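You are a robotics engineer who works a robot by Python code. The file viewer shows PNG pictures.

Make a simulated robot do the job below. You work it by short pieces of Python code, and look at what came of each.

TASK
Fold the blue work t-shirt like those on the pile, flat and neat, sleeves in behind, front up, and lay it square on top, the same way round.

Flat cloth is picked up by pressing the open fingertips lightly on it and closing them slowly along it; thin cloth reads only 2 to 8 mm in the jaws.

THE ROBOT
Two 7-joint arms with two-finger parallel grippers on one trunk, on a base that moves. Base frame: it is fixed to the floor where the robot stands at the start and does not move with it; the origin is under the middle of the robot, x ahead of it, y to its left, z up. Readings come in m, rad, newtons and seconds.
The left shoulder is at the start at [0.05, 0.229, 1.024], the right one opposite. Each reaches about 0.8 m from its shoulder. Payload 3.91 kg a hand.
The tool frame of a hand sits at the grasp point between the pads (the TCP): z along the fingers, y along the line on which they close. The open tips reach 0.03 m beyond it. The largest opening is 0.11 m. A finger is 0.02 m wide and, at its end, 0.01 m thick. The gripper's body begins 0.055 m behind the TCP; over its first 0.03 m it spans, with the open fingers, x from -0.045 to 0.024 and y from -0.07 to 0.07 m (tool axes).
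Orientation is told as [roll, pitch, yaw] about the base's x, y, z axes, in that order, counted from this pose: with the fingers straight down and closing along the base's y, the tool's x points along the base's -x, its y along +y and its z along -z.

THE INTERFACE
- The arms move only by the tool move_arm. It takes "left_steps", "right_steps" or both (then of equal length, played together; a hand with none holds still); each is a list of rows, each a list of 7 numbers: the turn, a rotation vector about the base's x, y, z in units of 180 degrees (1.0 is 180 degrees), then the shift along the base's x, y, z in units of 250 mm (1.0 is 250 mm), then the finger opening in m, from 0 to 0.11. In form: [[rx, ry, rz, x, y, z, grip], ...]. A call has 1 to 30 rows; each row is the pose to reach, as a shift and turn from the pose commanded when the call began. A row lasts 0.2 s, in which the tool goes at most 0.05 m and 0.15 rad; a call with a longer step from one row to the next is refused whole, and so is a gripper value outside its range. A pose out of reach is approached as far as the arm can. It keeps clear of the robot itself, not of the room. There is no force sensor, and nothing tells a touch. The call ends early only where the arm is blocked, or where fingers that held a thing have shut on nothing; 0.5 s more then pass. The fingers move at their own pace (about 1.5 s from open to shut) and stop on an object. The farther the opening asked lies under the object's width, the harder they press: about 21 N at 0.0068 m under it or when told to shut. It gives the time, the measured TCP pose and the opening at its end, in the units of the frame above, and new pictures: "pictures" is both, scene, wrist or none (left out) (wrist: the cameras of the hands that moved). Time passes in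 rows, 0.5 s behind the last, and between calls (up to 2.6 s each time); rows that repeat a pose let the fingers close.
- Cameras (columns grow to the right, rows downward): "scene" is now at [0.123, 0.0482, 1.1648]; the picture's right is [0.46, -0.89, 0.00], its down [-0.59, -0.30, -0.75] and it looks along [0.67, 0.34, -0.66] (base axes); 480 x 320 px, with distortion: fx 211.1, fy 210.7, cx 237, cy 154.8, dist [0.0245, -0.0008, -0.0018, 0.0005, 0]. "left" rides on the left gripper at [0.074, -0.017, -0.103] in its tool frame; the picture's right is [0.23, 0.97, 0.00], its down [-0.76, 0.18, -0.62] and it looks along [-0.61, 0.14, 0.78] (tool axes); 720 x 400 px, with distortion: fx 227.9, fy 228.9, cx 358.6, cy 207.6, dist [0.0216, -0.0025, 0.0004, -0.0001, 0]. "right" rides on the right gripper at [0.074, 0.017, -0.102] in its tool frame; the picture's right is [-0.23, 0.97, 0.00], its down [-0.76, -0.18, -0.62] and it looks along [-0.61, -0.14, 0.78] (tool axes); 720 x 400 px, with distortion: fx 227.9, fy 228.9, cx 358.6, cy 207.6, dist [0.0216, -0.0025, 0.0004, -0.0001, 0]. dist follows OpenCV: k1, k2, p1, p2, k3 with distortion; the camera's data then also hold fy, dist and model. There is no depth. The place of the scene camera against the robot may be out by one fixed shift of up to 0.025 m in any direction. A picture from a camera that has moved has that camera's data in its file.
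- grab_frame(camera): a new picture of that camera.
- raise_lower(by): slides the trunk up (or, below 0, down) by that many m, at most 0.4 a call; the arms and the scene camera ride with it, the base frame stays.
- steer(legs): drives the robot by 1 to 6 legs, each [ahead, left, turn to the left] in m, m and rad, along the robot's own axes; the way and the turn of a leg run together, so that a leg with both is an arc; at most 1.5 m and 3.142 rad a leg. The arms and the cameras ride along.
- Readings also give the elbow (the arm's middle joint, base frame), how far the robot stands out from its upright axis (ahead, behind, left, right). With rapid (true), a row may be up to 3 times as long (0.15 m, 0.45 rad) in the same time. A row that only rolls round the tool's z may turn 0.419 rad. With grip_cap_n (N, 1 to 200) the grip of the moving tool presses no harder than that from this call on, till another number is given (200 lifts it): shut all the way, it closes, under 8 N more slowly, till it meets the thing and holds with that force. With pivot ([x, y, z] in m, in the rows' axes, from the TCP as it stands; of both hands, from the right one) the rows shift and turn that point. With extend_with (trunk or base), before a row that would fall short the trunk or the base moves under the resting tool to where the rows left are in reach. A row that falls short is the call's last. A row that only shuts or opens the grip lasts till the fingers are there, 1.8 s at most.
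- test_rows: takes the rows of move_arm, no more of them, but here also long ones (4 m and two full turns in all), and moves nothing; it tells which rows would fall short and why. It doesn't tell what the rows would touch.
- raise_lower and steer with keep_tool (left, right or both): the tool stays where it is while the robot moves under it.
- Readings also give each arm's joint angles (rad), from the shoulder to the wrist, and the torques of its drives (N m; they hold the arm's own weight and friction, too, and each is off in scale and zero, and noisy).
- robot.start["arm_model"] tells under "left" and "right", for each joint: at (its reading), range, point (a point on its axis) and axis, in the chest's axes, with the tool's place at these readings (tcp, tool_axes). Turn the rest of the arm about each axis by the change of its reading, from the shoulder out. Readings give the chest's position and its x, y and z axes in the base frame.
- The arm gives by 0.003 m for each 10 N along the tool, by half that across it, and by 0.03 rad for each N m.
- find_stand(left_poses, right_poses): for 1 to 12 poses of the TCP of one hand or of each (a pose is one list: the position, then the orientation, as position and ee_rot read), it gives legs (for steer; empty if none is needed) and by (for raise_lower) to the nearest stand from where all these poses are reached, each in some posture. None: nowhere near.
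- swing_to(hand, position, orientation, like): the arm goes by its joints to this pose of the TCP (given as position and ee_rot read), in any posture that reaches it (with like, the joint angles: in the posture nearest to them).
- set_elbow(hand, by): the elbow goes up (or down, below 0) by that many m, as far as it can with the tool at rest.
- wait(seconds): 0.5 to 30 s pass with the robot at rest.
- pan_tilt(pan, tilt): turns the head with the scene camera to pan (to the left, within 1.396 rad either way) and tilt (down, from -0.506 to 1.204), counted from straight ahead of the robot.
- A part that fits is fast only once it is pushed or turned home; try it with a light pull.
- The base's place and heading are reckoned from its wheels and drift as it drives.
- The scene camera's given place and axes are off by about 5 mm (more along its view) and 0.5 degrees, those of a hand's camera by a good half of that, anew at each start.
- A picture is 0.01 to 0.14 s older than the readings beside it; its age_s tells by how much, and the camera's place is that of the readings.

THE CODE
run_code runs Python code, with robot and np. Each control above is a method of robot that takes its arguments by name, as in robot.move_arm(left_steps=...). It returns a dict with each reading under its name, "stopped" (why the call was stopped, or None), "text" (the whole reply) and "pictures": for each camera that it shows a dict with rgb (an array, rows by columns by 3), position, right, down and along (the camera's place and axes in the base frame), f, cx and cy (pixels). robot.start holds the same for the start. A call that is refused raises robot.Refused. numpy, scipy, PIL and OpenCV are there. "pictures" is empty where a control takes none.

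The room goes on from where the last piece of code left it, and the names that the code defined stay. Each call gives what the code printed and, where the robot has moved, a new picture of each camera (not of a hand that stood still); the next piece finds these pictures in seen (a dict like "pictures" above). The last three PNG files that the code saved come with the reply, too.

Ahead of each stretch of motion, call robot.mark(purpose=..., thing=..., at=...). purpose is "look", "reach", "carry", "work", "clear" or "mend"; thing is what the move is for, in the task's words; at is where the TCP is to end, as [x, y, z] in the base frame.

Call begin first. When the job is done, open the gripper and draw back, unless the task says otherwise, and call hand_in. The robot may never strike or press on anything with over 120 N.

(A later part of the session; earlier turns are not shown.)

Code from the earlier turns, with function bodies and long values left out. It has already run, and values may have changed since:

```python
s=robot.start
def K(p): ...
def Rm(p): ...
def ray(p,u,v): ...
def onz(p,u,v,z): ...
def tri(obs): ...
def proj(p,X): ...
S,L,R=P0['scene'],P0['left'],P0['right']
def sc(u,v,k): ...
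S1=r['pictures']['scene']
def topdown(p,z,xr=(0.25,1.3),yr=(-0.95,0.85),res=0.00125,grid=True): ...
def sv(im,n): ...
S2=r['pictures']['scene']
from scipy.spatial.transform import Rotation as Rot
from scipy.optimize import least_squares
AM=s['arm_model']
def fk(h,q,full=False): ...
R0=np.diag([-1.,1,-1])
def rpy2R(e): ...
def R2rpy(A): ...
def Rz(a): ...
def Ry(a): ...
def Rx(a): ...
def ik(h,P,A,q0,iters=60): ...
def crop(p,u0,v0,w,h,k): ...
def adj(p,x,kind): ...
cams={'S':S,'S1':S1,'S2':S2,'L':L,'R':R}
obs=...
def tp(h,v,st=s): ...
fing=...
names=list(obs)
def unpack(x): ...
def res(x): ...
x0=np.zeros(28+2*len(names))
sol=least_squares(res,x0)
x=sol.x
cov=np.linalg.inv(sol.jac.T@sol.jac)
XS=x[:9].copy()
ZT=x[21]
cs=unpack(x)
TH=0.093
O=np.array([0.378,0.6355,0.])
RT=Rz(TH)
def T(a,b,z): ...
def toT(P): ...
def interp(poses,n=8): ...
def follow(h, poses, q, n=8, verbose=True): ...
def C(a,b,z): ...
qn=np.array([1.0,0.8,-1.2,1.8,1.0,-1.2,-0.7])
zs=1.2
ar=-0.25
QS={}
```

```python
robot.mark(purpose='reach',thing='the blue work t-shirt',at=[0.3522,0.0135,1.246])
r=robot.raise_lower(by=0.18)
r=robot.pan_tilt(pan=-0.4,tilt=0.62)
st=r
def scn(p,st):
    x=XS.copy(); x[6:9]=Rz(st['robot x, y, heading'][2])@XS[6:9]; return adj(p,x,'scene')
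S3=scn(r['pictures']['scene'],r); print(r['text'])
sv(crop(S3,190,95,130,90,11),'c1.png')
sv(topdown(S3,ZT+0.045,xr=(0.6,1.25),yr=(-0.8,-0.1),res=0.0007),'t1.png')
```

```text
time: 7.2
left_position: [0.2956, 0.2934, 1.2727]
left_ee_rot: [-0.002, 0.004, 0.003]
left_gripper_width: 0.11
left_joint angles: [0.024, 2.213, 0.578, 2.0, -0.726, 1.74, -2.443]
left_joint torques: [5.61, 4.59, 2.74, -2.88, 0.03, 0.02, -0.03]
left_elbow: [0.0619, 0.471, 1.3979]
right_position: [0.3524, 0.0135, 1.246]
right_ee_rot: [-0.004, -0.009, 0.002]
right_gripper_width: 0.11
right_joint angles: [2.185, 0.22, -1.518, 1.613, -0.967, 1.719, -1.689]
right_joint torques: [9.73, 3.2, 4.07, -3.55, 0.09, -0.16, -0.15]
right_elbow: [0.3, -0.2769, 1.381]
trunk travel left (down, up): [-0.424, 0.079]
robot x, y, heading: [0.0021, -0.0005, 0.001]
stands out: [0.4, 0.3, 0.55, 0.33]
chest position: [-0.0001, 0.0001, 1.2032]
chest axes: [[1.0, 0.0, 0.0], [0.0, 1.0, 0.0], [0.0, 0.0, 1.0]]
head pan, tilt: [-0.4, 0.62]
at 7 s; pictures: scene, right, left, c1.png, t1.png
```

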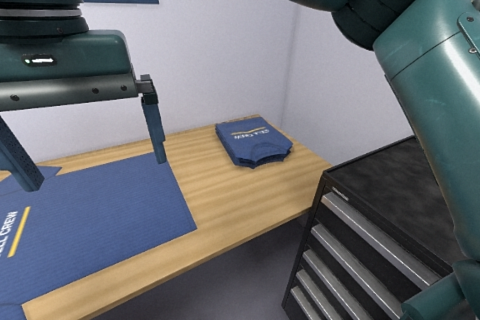

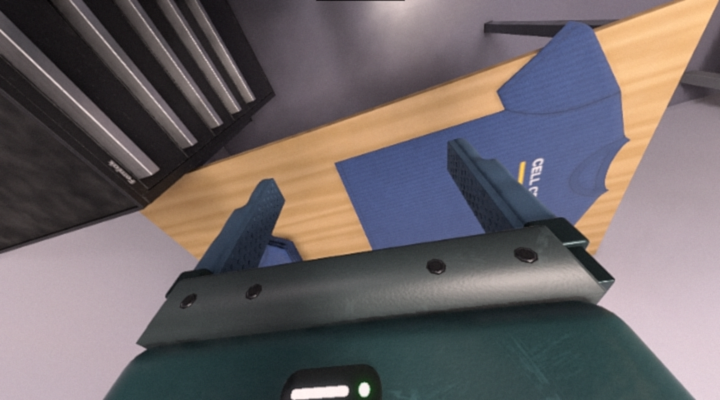

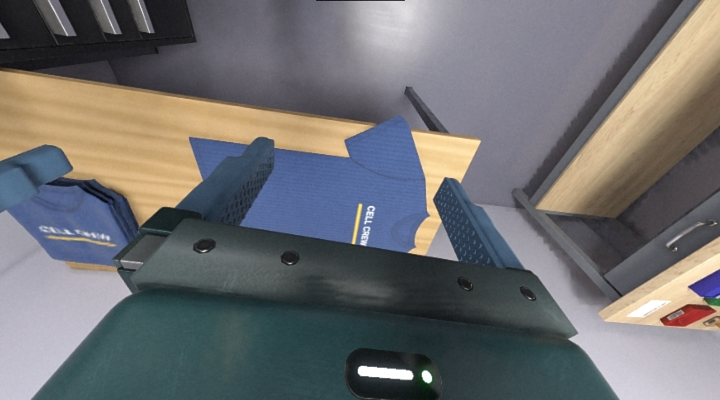

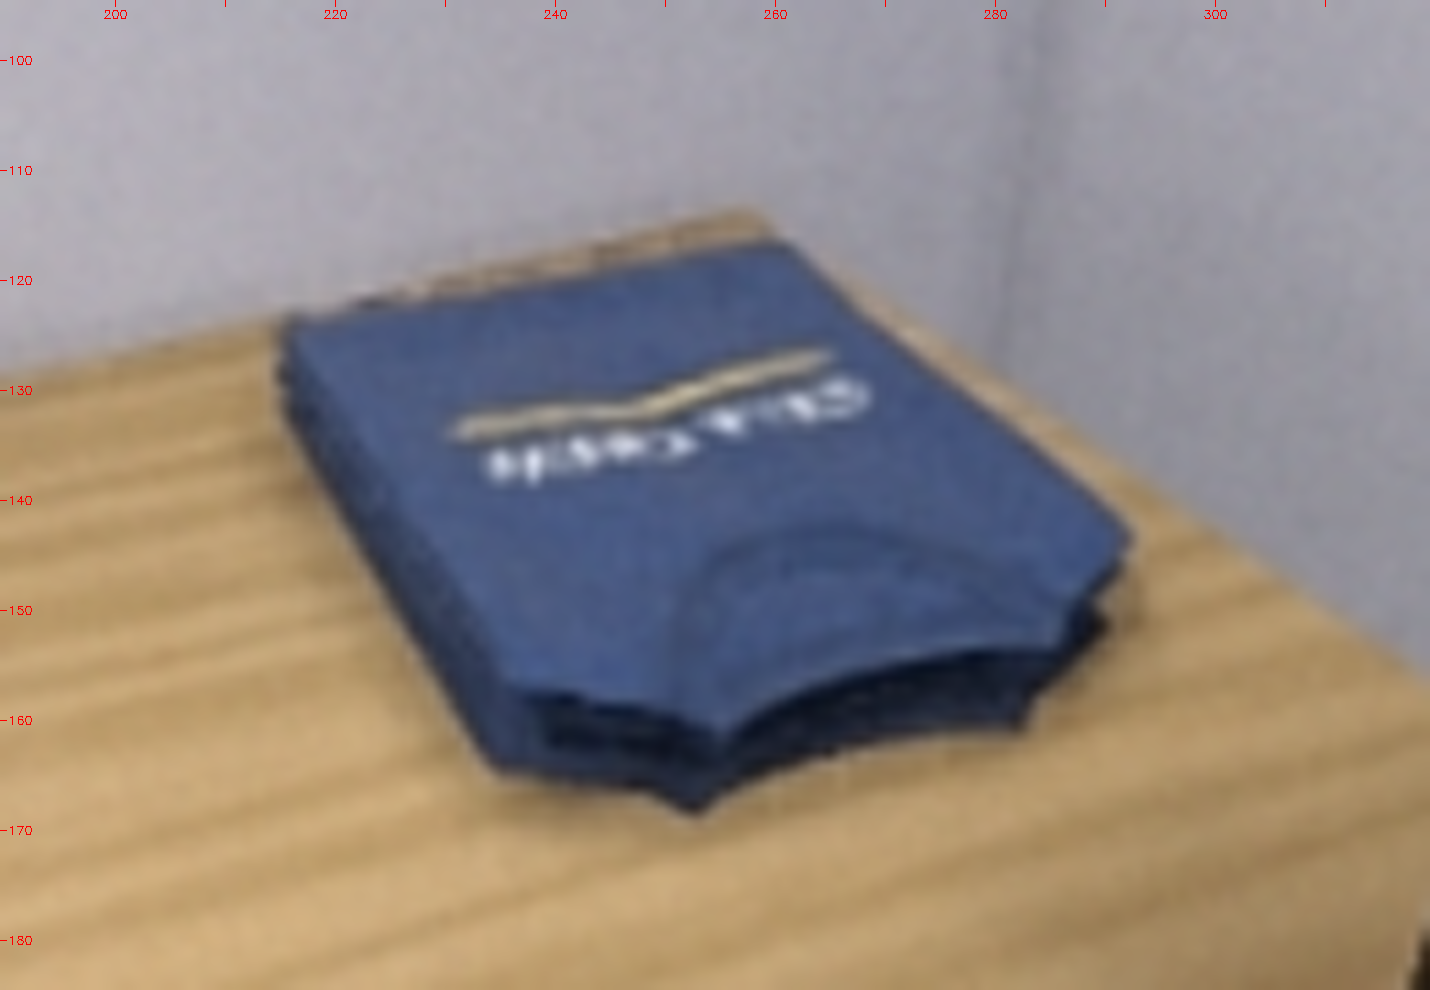

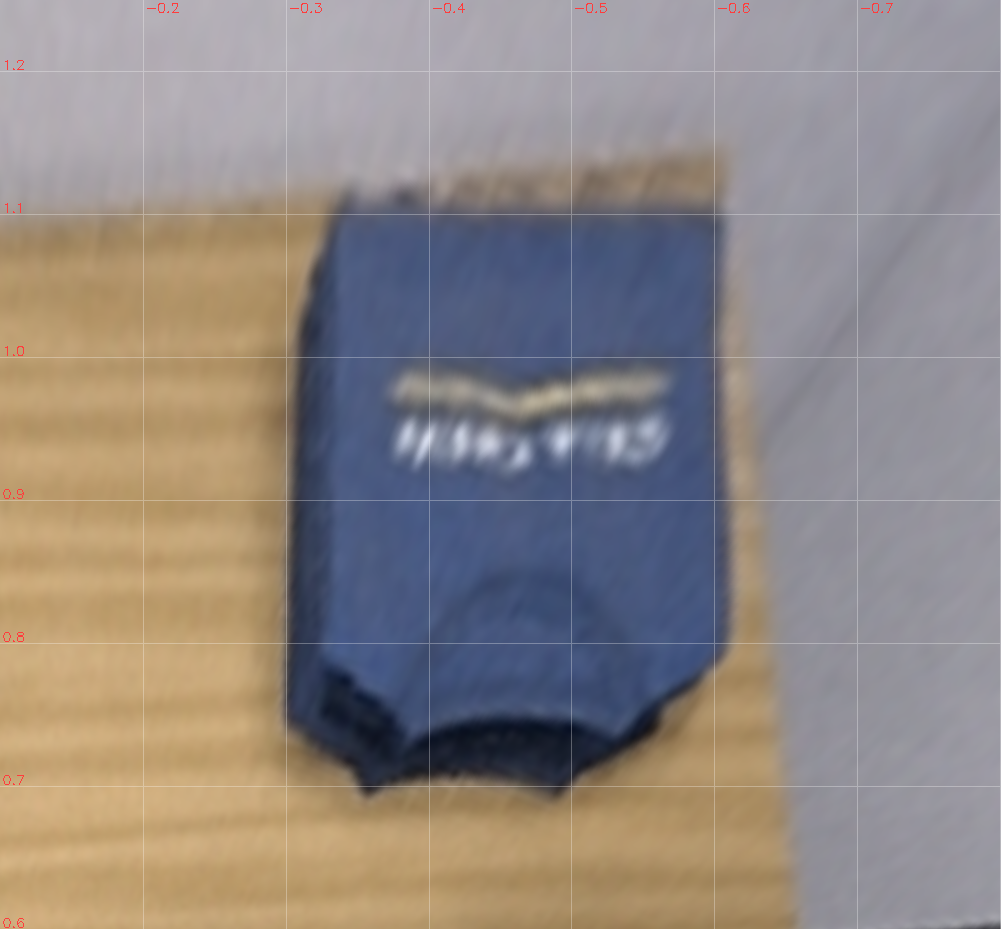

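```python
XL=x[9:15].copy(); XR=x[15:21].copy()
L3=adj(seen['left'],XL,'h'); R3=adj(seen['right'],XR,'h')
sv(crop(L3,0,165,150,115,9),'c1.png')
sv(topdown(L3,ZT+0.045,xr=(0.6,1.25),yr=(-0.8,-0.1),res=0.0007),'t1.png')
S1c=cs['S1']
def s1(px,py): return (190+(px+.5)/12-.5,75+(py+.5)/12-.5)
for n,a,b in[('farL',(215,123.3),s1(135,250)),('farR',(261,116.3),s1(745,165)),('nearL',(235.5,157),s1(420,578)),('nearR',(292.7,143.7),s1(1172,415)),('hpsL',(255,161.5),s1(690,615)),('hpsR',(286,153.5),s1(1090,527)),('barL',(230.5,133.7),s1(345,340)),('barR',(265,126.7),s1(800,265)),('barM',(247,131.8),s1(575,315)),('bot hpsL',(252.7,168.7),s1(655,732)),('bot hpsR',(282.5,161.3),s1(1050,642)),('bot nearL',(234.5,164.7),s1(405,692))]:
    print(n,tri([(S3,*a),(S1c,*b)]))
```

```text
farL (array([ 1.1262, -0.3397,  0.8407]), [0.0008, 0.0008])
farR (array([ 1.0875, -0.6   ,  0.8536]), [0.0007, 0.0007])
nearL (array([ 0.797 , -0.3267,  0.8407]), [0.0006, 0.0006])
nearR (array([ 0.7746, -0.594 ,  0.8569]), [0.0003, 0.0003])
hpsL (array([ 0.7335, -0.3874,  0.8442]), [0.0012, 0.0012])
hpsR (array([ 0.7371, -0.5366,  0.8426]), [0.0003, 0.0003])
barL (array([ 0.9758, -0.3725,  0.8492]), [0.0, 0.0])
barR (array([ 0.9756, -0.5642,  0.85  ]), [0.0002, 0.0002])
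barM (array([ 0.9562, -0.4546,  0.8528]), [0.002, 0.002])
bot hpsL (array([ 0.7438, -0.3833,  0.7998]), [0.0002, 0.0002])
bot hpsR (array([ 0.7358, -0.5248,  0.8044]), [0.0003, 0.0003])
bot nearL (array([ 0.7932, -0.3197,  0.8041]), [0.0002, 0.0002])
at 7 s; pictures: c1.png, t1.png
```

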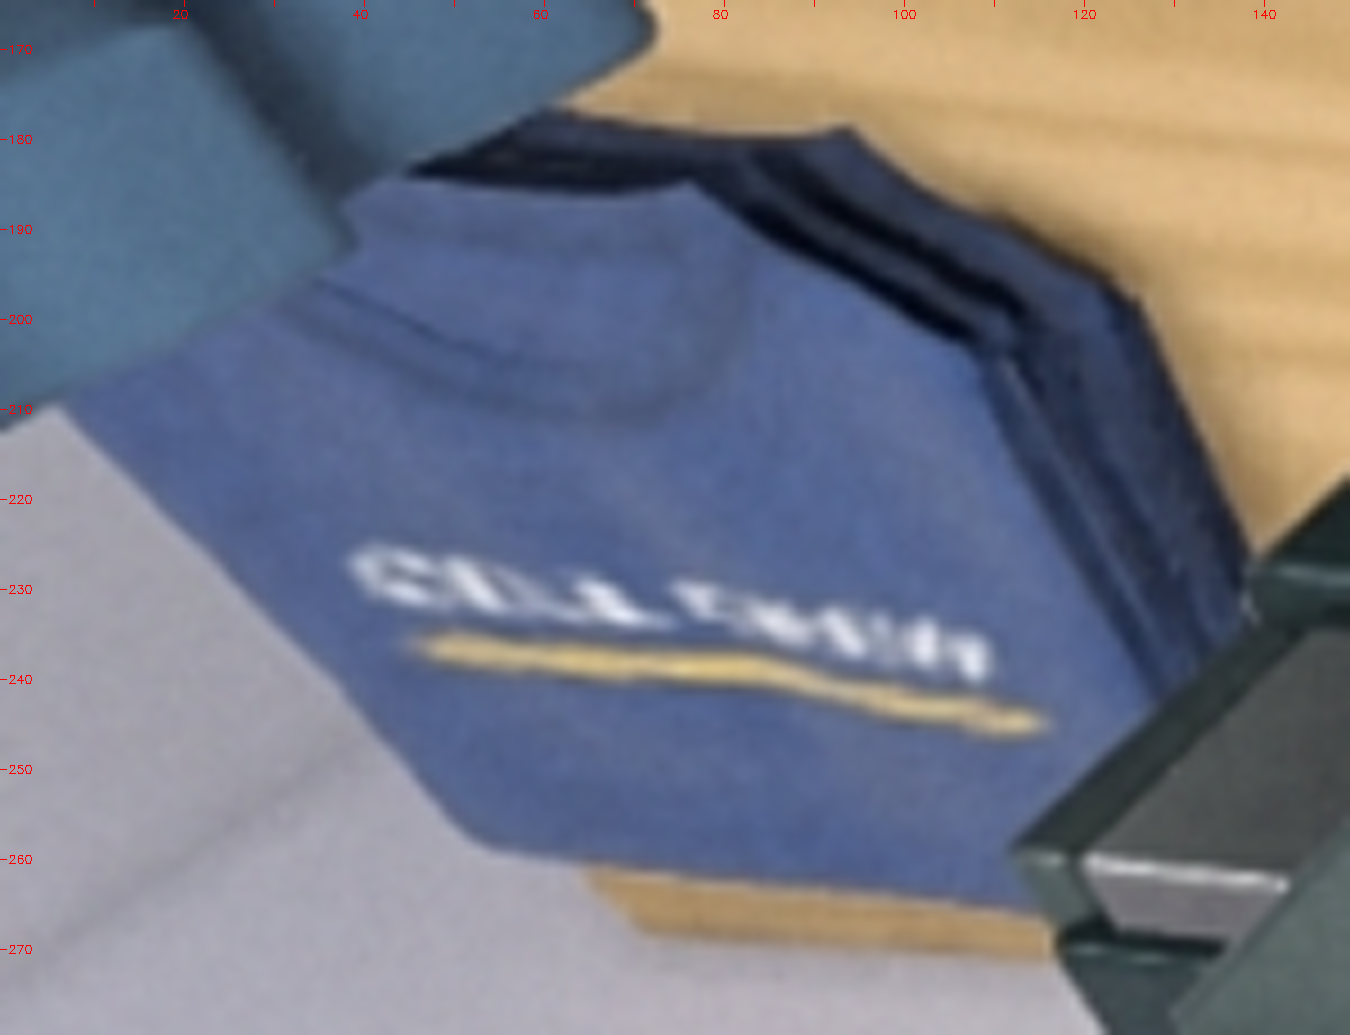

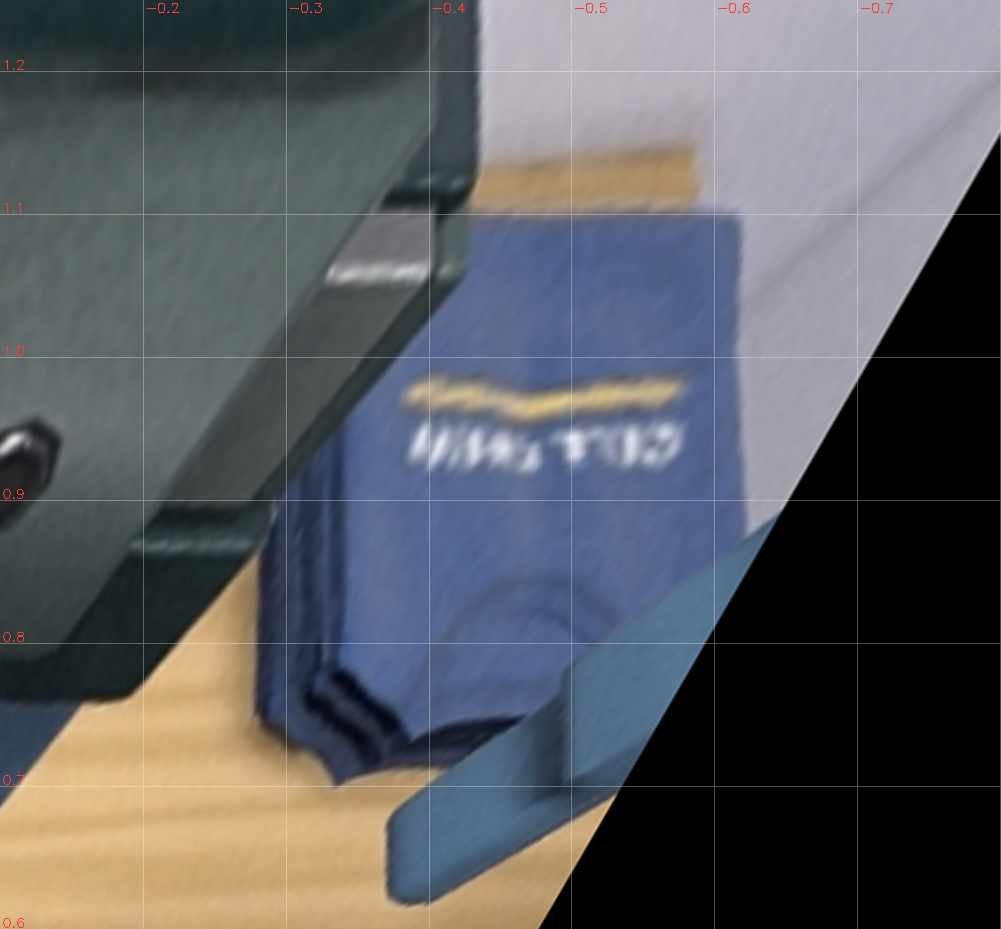

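```python
def leg_to(st,X,Y,H):
    x0,y0,h0=st['robot x, y, heading']; d=Rz(-h0)[:2,:2]@np.array([X-x0,Y-y0]); th=H-h0
    if abs(th)<1e-4: return [float(d[0]),float(d[1]),0.0]
    V=np.array([[np.sin(th),-(1-np.cos(th))],[1-np.cos(th),np.sin(th)]])/th
    v=np.linalg.solve(V,d); return [float(v[0]),float(v[1]),float(th)]
YAW={'left':-np.pi/2,'right':np.pi/2}
def G(h,t=0,dy=0): return RT@Ry(-t)@Rz(YAW[h]+dy)@R0
def brief(r):
    print('t',r['time'],'stopped',r['stopped'],'base',r['robot x, y, heading'],'chest z',r['chest position'][2],'out',r['stands out'])
    for h in('left','right'): print(' ',h,'T',toT(r[h+'_position']),'rpy',r[h+'_ee_rot'],'w',r[h+'_gripper_width'],'q',r[h+'_joint angles'],'tq',r[h+'_joint torques'])
g=T(-0.25,-0.41,0)
robot.mark(purpose='reach',thing='the blue work t-shirt',at=T(0.198,-0.11,0.93).tolist())
robot.pan_tilt(pan=0.0,tilt=0.75)
r=robot.steer(legs=[leg_to(st,g[0],g[1],TH)]); brief(r); st=r
try:
    r=robot.swing_to(hand='left',position=T(0.198,-0.11,0.95).tolist(),orientation=R2rpy(G('left')).tolist(),like=QS['left'].tolist()); brief(r); st=r
    robot.mark(purpose='reach',thing='the blue work t-shirt',at=T(0.198,-0.713,0.95).tolist())
    r=robot.swing_to(hand='right',position=T(0.198,-0.713,0.95).tolist(),orientation=R2rpy(G('right')).tolist(),like=QS['right'].tolist()); brief(r); st=r
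except robot.Refused as e: print('refused',e)
```

```text
t 11.1 stopped None base [0.1581, 0.2054, 0.091] chest z 1.2034 out [0.4, 0.3, 0.55, 0.33]
  left T [ 0.0375 -0.1189  1.2724] rpy [-0.004, 0.004, 0.094] w 0.11 q [0.024, 2.213, 0.578, 1.998, -0.726, 1.74, -2.443] tq [5.74, 4.69, 2.67, -2.82, 0.05, 0.02, -0.04]
  right T [ 0.0931 -0.3989  1.2461] rpy [-0.003, -0.009, 0.091] w 0.11 q [2.185, 0.22, -1.518, 1.611, -0.967, 1.719, -1.689] tq [9.93, 2.98, 4.42, -4.2, 0.12, -0.11, -0.18]
t 16.0 stopped None base [0.1583, 0.2057, 0.091] chest z 1.2034 out [0.53, 0.3, 0.55, 0.33]
  left T [ 0.1977 -0.1101  0.9504] rpy [0.002, 0.002, -1.48] w 0.11 q [1.248, 1.033, -1.351, 1.77, 1.396, -1.543, -0.85] tq [12.8, 1.61, 4.25, 0.99, -0.06, 0.05, 0.02]
  right T [ 0.0929 -0.3991  1.2462] rpy [-0.003, -0.009, 0.091] w 0.11 q [2.185, 0.22, -1.518, 1.611, -0.967, 1.719, -1.689] tq [9.49, 3.4, 4.39, -3.67, 0.11, -0.17, -0.13]
t 20.6 stopped None base [0.1583, 0.2057, 0.091] chest z 1.203 out [0.53, 0.3, 0.55, 0.55]
  left T [ 0.1977 -0.1101  0.9501] rpy [0.004, 0.002, -1.478] w 0.11 q [1.246, 1.035, -1.351, 1.772, 1.396, -1.543, -0.848] tq [13.6, 1.64, 4.35, 0.9, 0.0, -0.05, -0.02]
  right T [ 0.1976 -0.7122  0.9503] rpy [0.002, -0.002, 1.663] w 0.11 q [1.251, 1.023, -1.353, 1.763, 1.4, -1.546, -0.85] tq [10.21, 3.3, 4.83, -0.17, 0.15, -0.22, -0.16]
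at 21 s; pictures: scene, right, left
```

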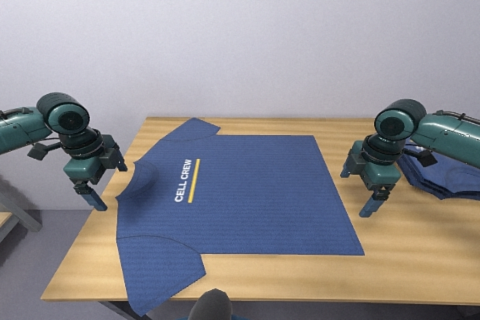

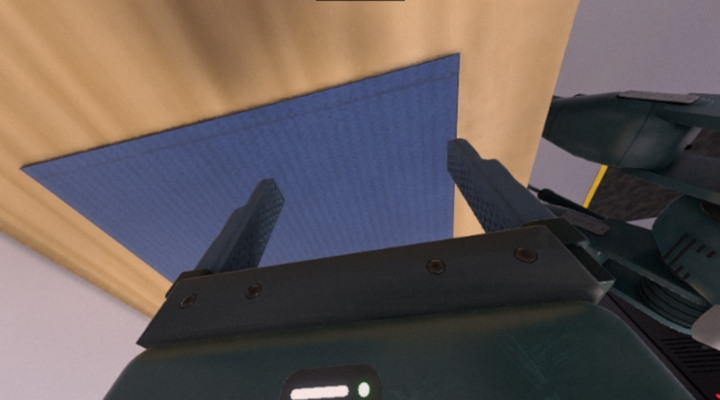

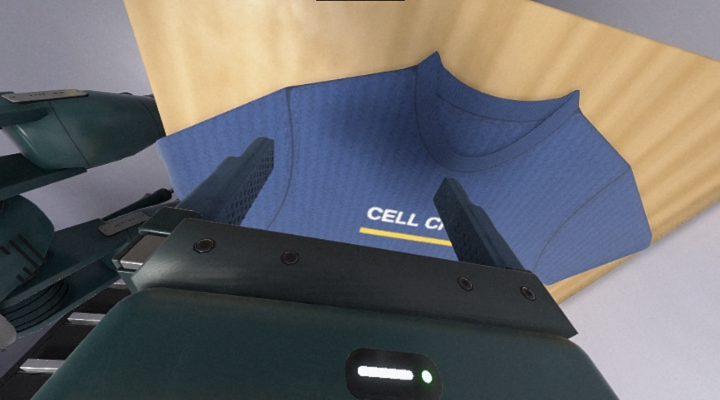

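```python
def inT(p):
    q=dict(p); q['position']=toT(p['position'])
    for k in('right','down','along'): q[k]=RT.T@np.array(p[k])
    return q
def cams_now(seen,st):
    o={}
    if 'scene' in seen: o['scene']=inT(scn(seen['scene'],st))
    if 'left' in seen: o['left']=inT(adj(seen['left'],XL,'h'))
    if 'right' in seen: o['right']=inT(adj(seen['right'],XR,'h'))
    return o
c=cams_now(seen,st); cA=c
sv(topdown(c['scene'],ZT+.003,xr=(-0.1,0.8),yr=(-1.4,0.1),res=0.001),'t0.png')
sv(np.hstack([topdown(c['left'],ZT+.003,xr=(-0.1,0.7),yr=(-0.35,0.05),res=0.0007),topdown(c['right'],ZT+.003,xr=(-0.1,0.7),yr=(-0.85,-0.45),res=0.0007)]),'t1.png')
sv(np.vstack([crop(c['right'],200,40,280,100,5),crop(c['left'],270,35,280,130,5)]),'c1.png')
```

```text
at 21 s; pictures: t0.png, t1.png, c1.png
```

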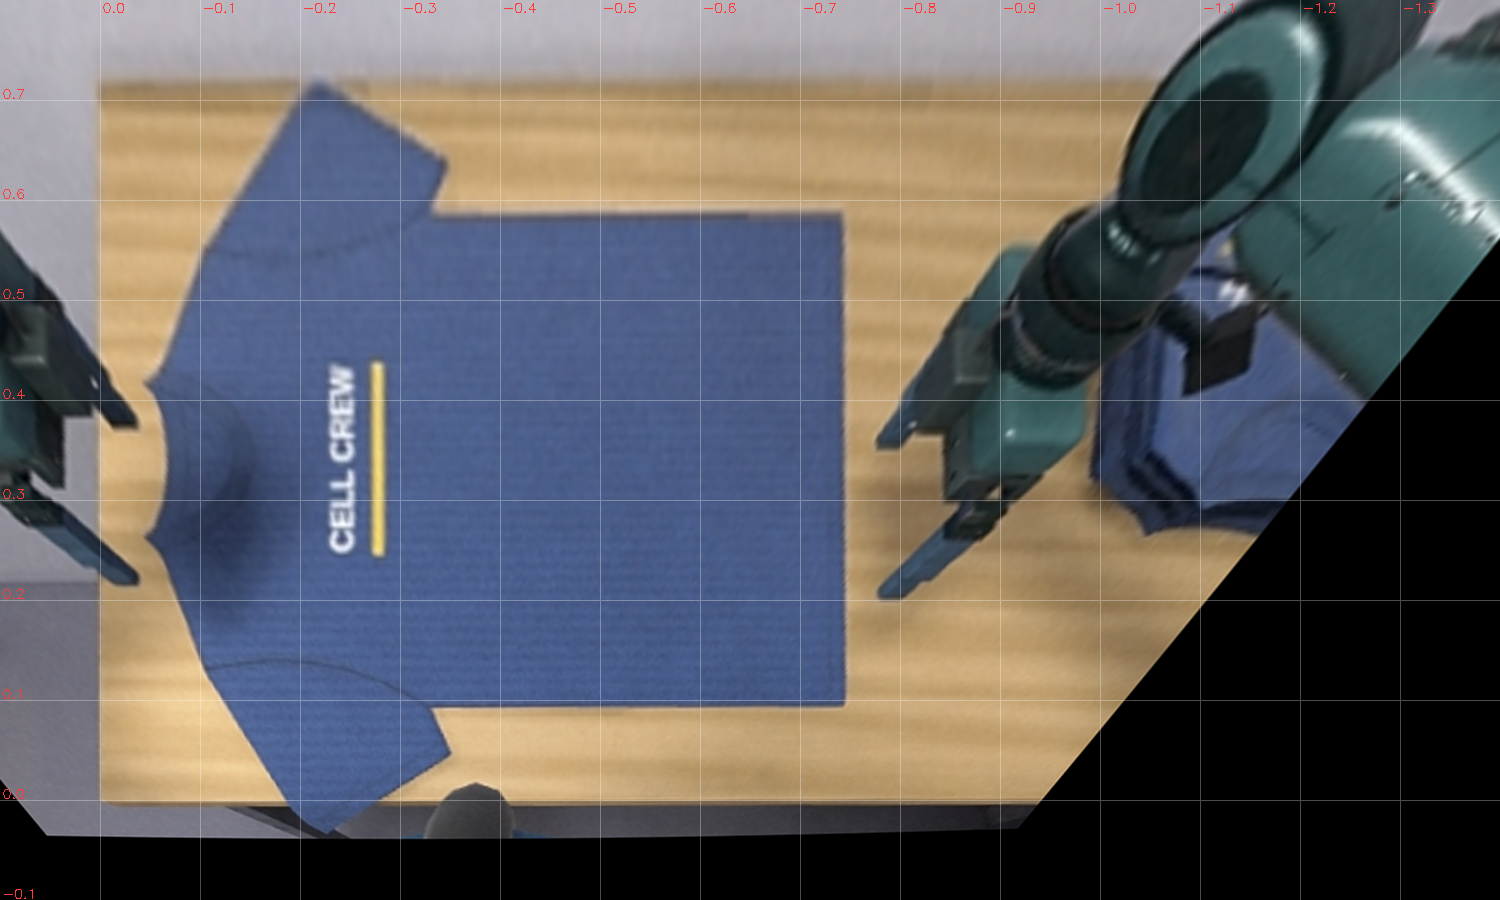

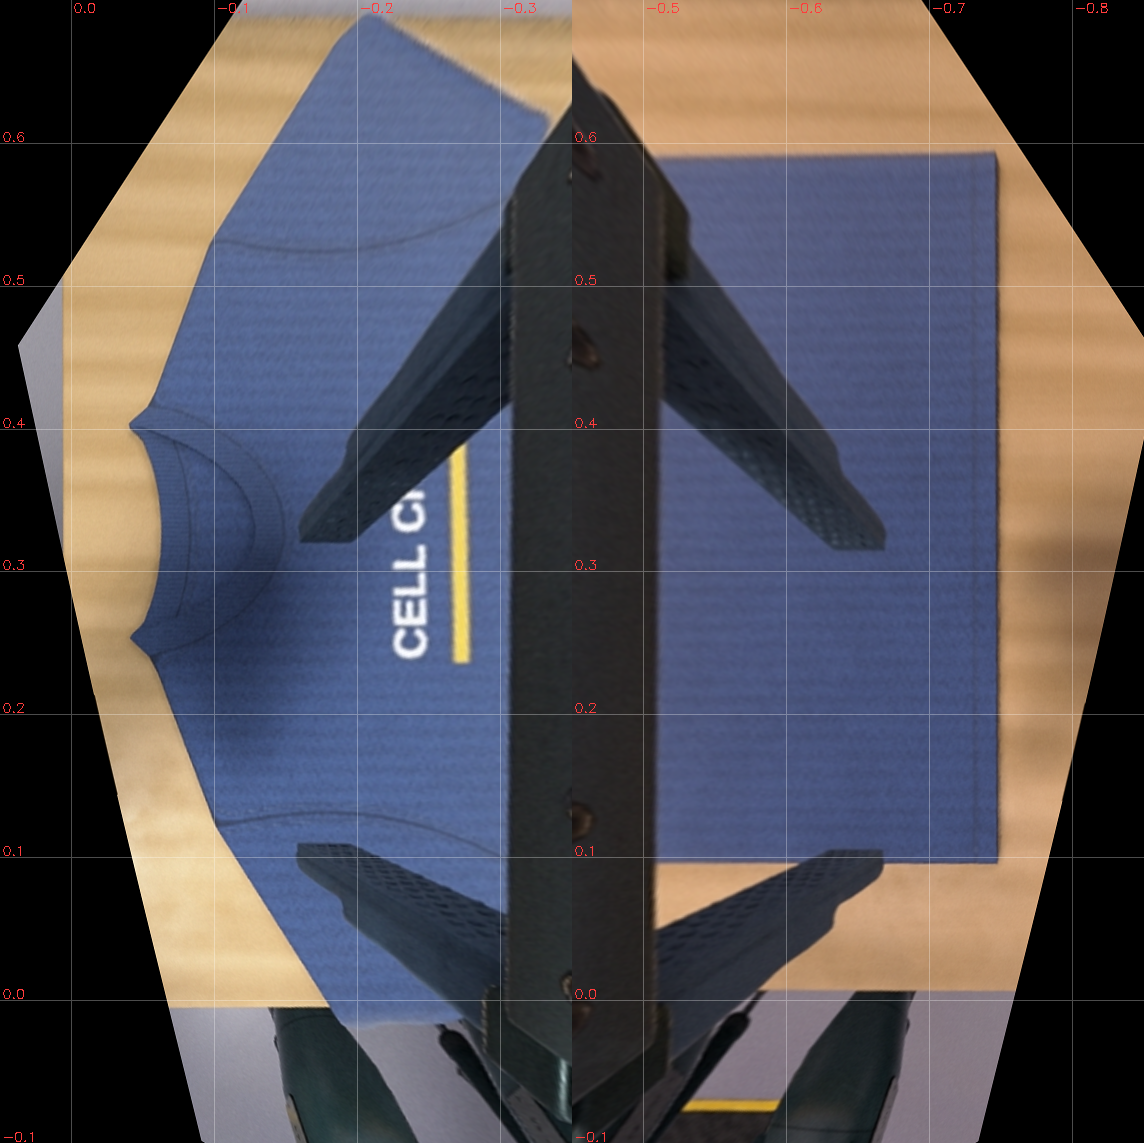

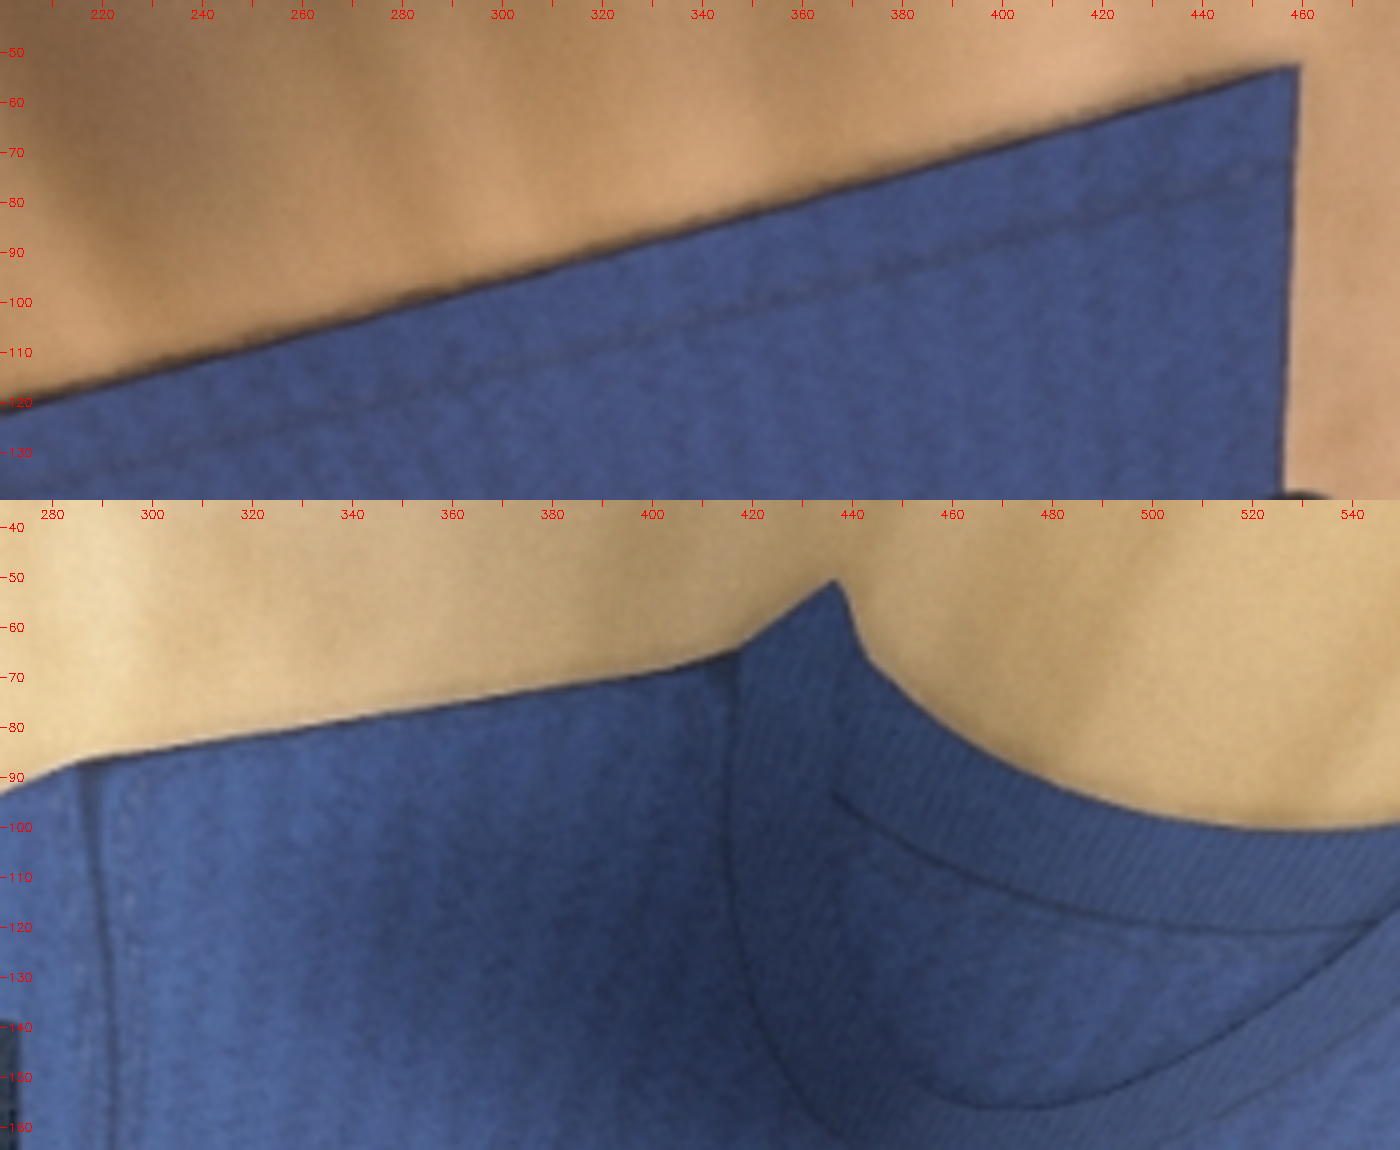

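```python
CMD={'left':[T(0.198,-0.11,0.95),G('left'),0.11],'right':[T(0.198,-0.713,0.95),G('right'),0.11]}
def path(h,wps,ns,ease=True):
    # wps: (pos base, A, grip); ns rows for each leg
    p0,A0,g0=CMD[h]; out=[]
    for (p1,A1,g1),n in zip(wps,ns):
        rv=Rot.from_matrix(A1@A0.T).as_rotvec()
        for k in range(1,n+1):
            f=k/n
            if ease and len(wps)==1: f=0.5*f+0.5*(0.5-0.5*np.cos(np.pi*f))
            out.append((p0+(p1-p0)*f,Rot.from_rotvec(rv*f).as_matrix()@A0,g0+(g1-g0)*f))
        p0,A0,g0=p1,A1,g1
    return out
def rows(h,ps):
    p0,A0,_=CMD[h]
    return [[*map(float,Rot.from_matrix(A@A0.T).as_rotvec()/np.pi),*map(float,(p-p0)/0.25),float(np.clip(g,0,0.11))] for p,A,g in ps]
def run(ps,test=False,**kw):
    global st
    a={h+'_steps':rows(h,p) for h,p in ps.items()}
    if test: print(robot.test_rows(**a)['text']); return
    r=robot.move_arm(**a,**kw); st=r
    for h,p in ps.items(): CMD[h]=list(p[-1])
    brief(r)
    for h in ps: print('  err',h,toT(r[h+'_position'])-toT(CMD[h][0]))
    return r
GL=np.array([0.189,-0.106]); GR=np.array([0.203,-0.721])
robot.mark(purpose='reach',thing='the blue work t-shirt',at=T(*GL,0.83).tolist())
r=run({'left':path('left',[(T(*GL,0.843),G('left'),0.06)],[7]),'right':path('right',[(T(*GR,0.843),G('right'),0.06)],[7])},pictures='both')
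c=cams_now(r['pictures'],r); cB=c
sv(np.hstack([topdown(c['left'],ZT+.003,xr=(0.0,0.6),yr=(-0.3,0.05),res=0.0006),topdown(c['right'],ZT+.003,xr=(0.0,0.6),yr=(-0.85,-0.5),res=0.0006)]),'t1.png')
```

```text
t 22.4 stopped None base [0.1583, 0.2057, 0.091] chest z 1.2031 out [0.52, 0.3, 0.54, 0.54]
  left T [ 0.1888 -0.1056  0.8428] rpy [-0.004, 0.002, -1.479] w 0.0596 q [1.052, 0.99, -1.415, 1.667, 1.26, -1.323, -0.873] tq [12.53, 2.04, 4.04, 1.12, 0.01, 0.08, -0.06]
  right T [ 0.2028 -0.7206  0.843 ] rpy [0.004, -0.002, 1.665] w 0.0603 q [1.068, 0.953, -1.412, 1.599, 1.276, -1.326, -0.916] tq [10.15, 3.55, 5.12, 0.32, 0.03, -0.02, -0.21]
  err left [-0.0002  0.0004 -0.0002]
  err right [-0.0002  0.0004  0.    ]
at 22 s; pictures: scene, right, left, t1.png
```

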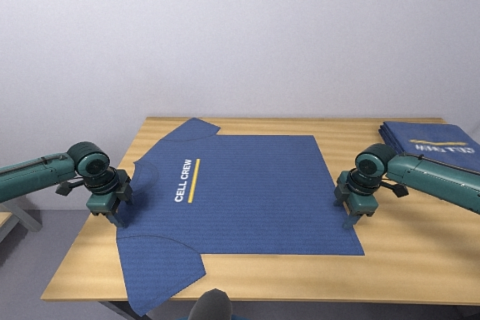

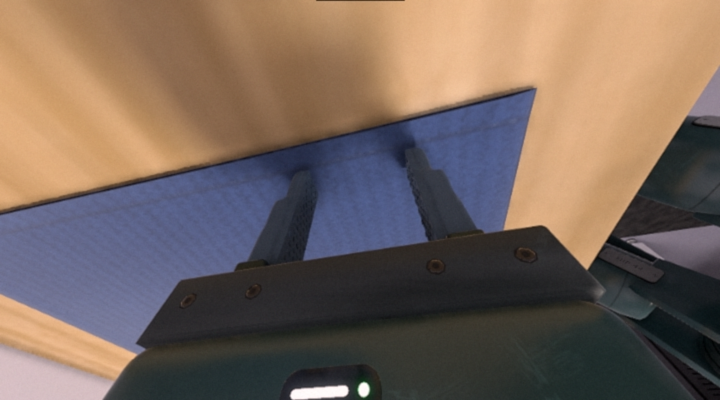

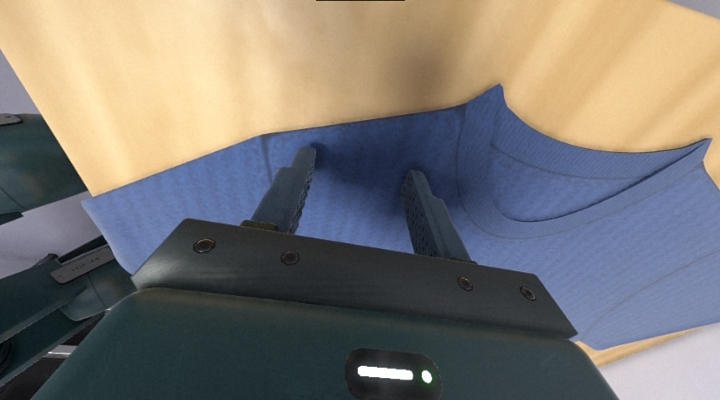

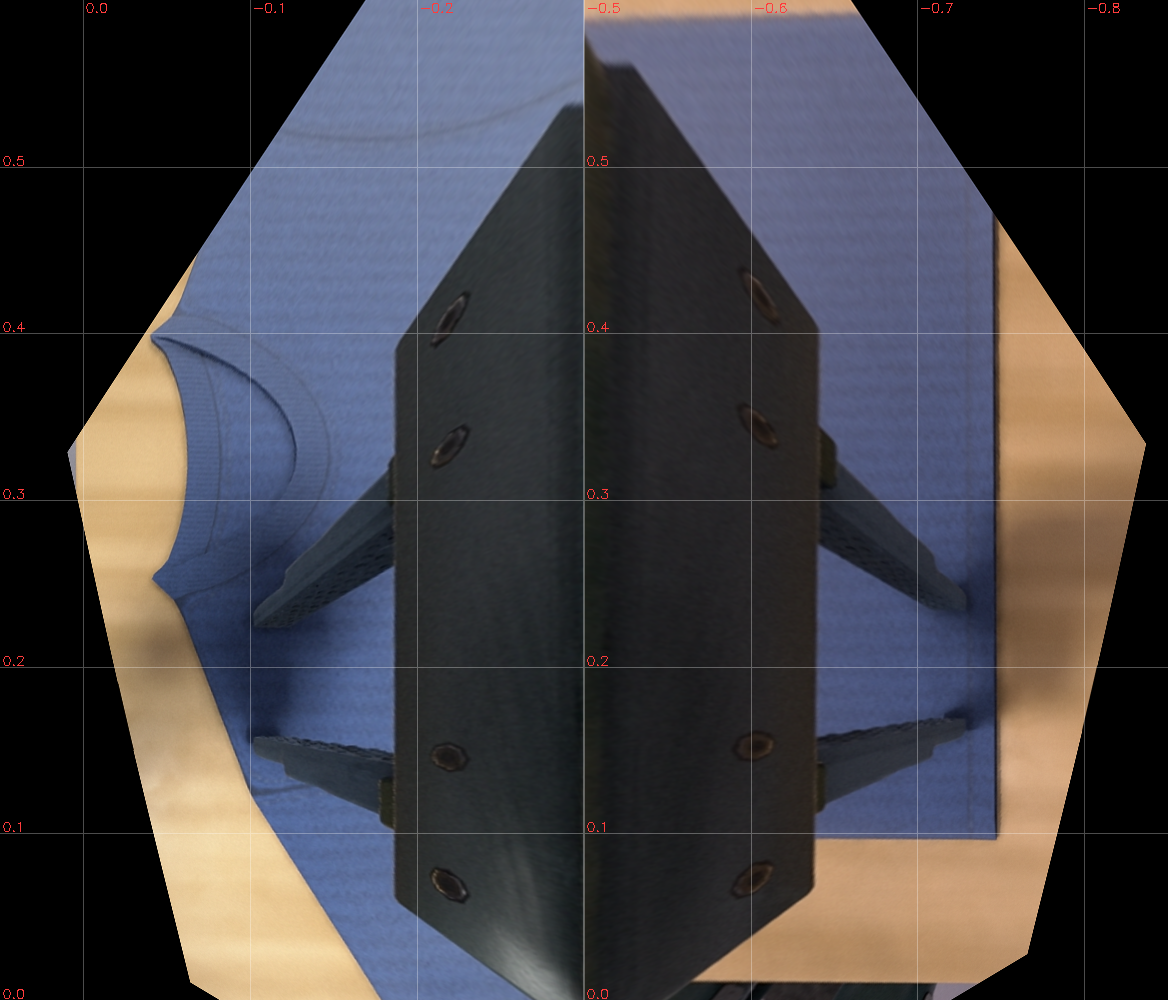

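```python
sv(np.vstack([np.hstack([crop(cB['left'],480,70,50,40,8),crop(cB['left'],670,120,50,40,8),crop(cB['left'],240,115,50,40,8),crop(cB['right'],505,72,50,40,8)]),
np.hstack([crop(cA['left'],415,35,50,40,8),crop(cA['left'],555,72,50,40,8),crop(cA['left'],262,68,50,40,8),crop(cA['right'],430,35,50,40,8)])]),'c1.png')
sv(crop(cB['right'],260,75,290,130,5),'c2.png')
```

```text
at 22 s; pictures: c1.png, c2.png
```

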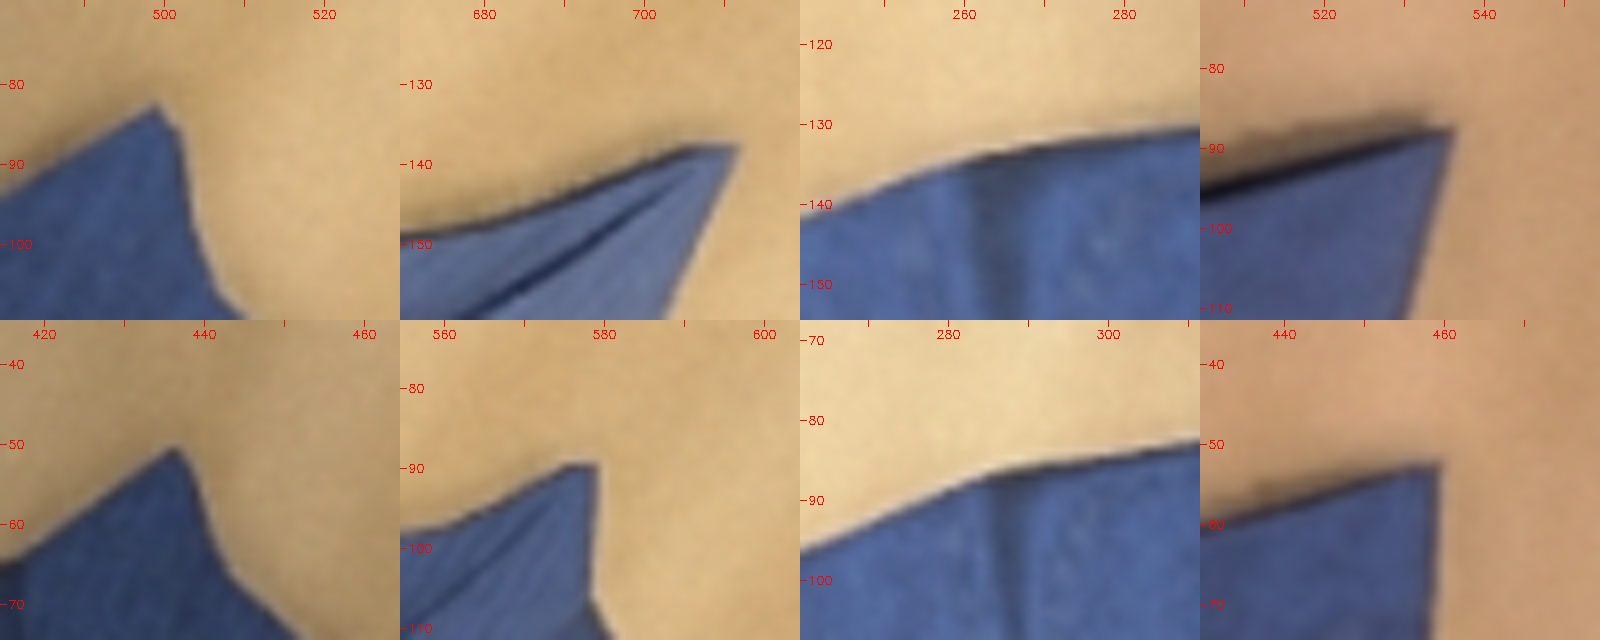

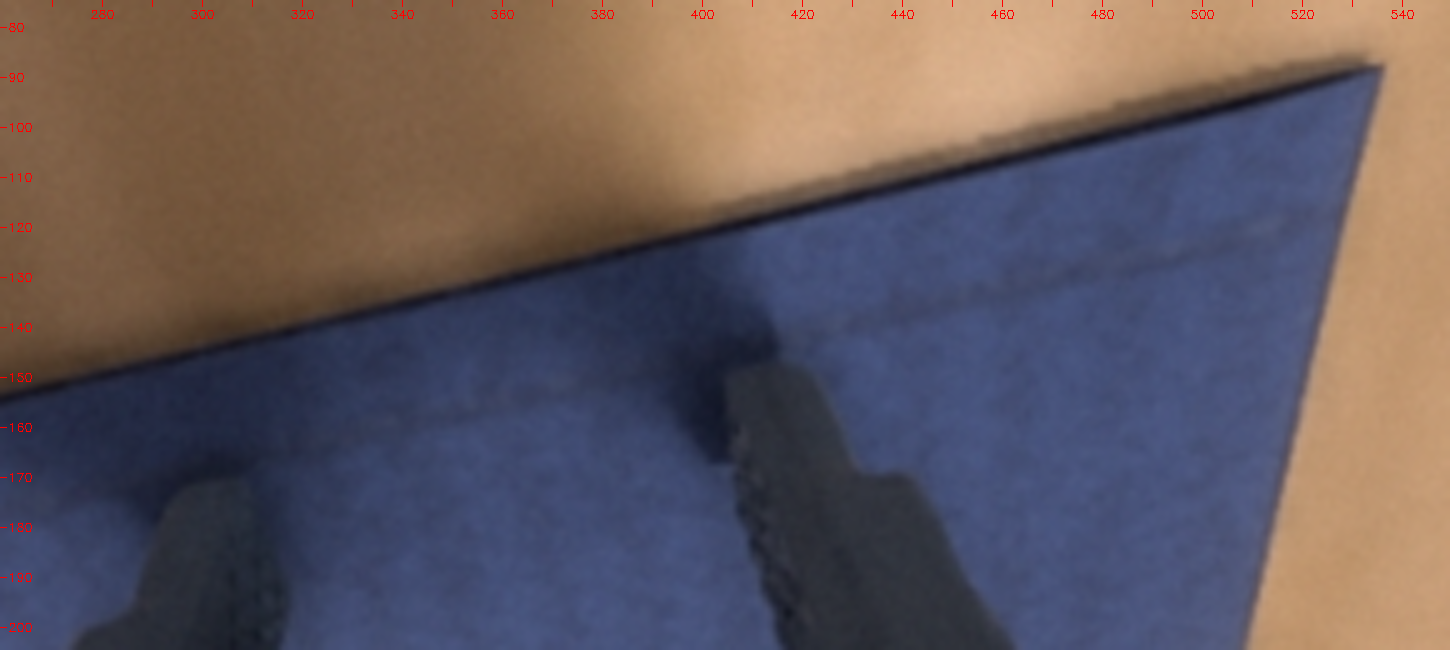

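```python
print(tri([(cB['left'],499,82.2),(cA['left'],436.5,50.2)]))
print(tri([(cB['left'],712.3,137.6),(cA['left'],579.4,89.4)]))
print(tri([(cB['left'],264,133.5),(cA['left'],287.2,86.3)]))
print(tri([(cB['right'],536.6,87.2),(cA['right'],459.8,52.2)]))
# fingertips as seen, for a check of the hand cameras
for h in('left','right'):
    print(h,proj(cB[h],[toT(tp(h,(0.008,sy*0.03,0.03),st)) for sy in(1,-1)]))
```

```text
(array([ 0.2544, -0.0406,  0.8015]), [0.0001, 0.0001])
(array([ 0.4098, -0.0398,  0.7979]), [0.0001, 0.0001])
(array([ 0.123 , -0.1014,  0.7999]), [0.0006, 0.0006])
(array([ 0.0952, -0.747 ,  0.803 ]), [0.0003, 0.0003])
left [[406.2644 167.3436]
 [315.4191 147.8162]]
right [[400.6862 156.4211]
 [308.385  175.9287]]
at 22 s; pictures: none, as the robot has not moved
```

```python
r=run({'left':path('left',[(T(*GL,0.828),G('left'),0.06)],[4]),'right':path('right',[(T(*GR,0.829),G('right'),0.06)],[4])},pictures='wrist')
```

```text
t 23.5 stopped None base [0.1582, 0.2057, 0.091] chest z 1.2032 out [0.52, 0.3, 0.54, 0.53]
  left T [ 0.1885 -0.1056  0.8297] rpy [-0.002, 0.002, -1.479] w 0.0596 q [1.03, 0.974, -1.422, 1.641, 1.244, -1.297, -0.878] tq [11.51, 1.6, 3.41, 1.33, 0.15, 0.0, -0.01]
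  right T [ 0.2037 -0.7203  0.8345] rpy [-0.007, -0.003, 1.665] w 0.0602 q [1.051, 0.944, -1.415, 1.58, 1.262, -1.302, -0.922] tq [5.22, 3.72, 2.48, -0.99, -0.25, 0.19, -0.22]
  err left [-0.0005  0.0004  0.0017]
  err right [0.0007 0.0007 0.0055]
at 24 s; pictures: scene, right, left
```

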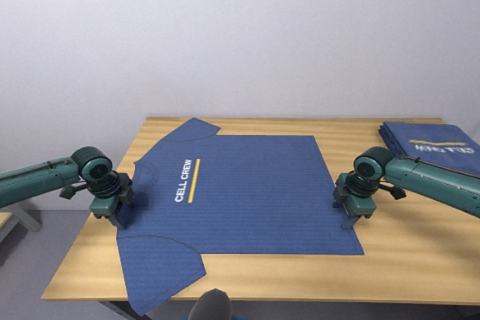

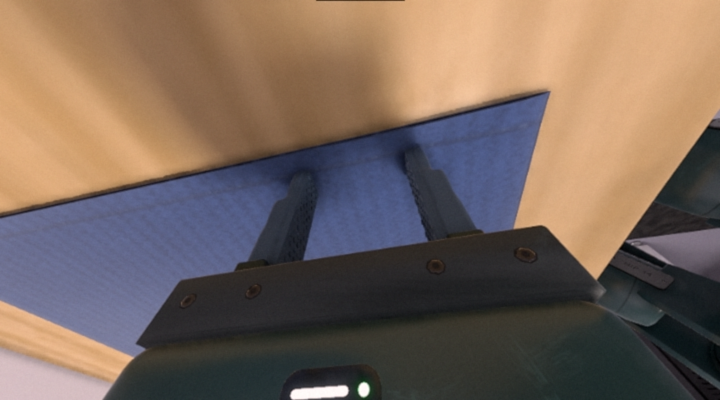

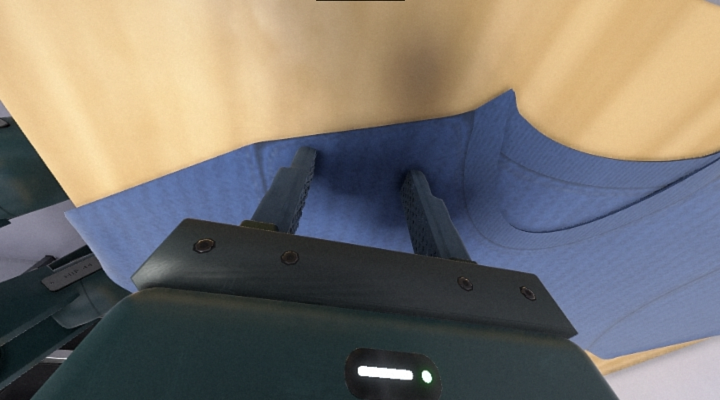

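```python
ZC={'left':0.8297,'right':0.8345}
robot.mark(purpose='work',thing='the blue work t-shirt',at=T(*GL,0.827).tolist())
ps={}
for h,gp in(('left',GL),('right',GR)):
    ps[h]=[(T(*gp,ZC[h]-0.003),G(h),g) for g in list(np.arange(0.056,0.0,-0.004))+[0,0]]
r=run(ps,pictures='wrist')
c=cams_now(r['pictures'],r)
sv(np.vstack([crop(c['right'],220,70,300,130,5),crop(c['left'],220,70,300,130,5)]),'c2.png')
```

```text
t 33.8 stopped None base [0.1583, 0.2057, 0.091] chest z 1.203 out [0.52, 0.3, 0.54, 0.54]
  left T [ 0.1895 -0.1063  0.8292] rpy [0.004, -0.005, -1.476] w 0.0073 q [1.026, 0.976, -1.417, 1.641, 1.246, -1.288, -0.881] tq [10.3, 2.57, 2.88, 0.52, -0.39, 0.03, -0.03]
  right T [ 0.2036 -0.7203  0.8349] rpy [-0.003, -0.004, 1.663] w 0.0039 q [1.051, 0.944, -1.412, 1.581, 1.262, -1.307, -0.918] tq [7.91, 4.8, 2.97, -0.28, -0.15, -0.43, -0.18]
  err left [ 0.0005 -0.0003  0.0025]
  err right [0.0006 0.0007 0.0034]
at 34 s; pictures: scene, right, left, c2.png
```

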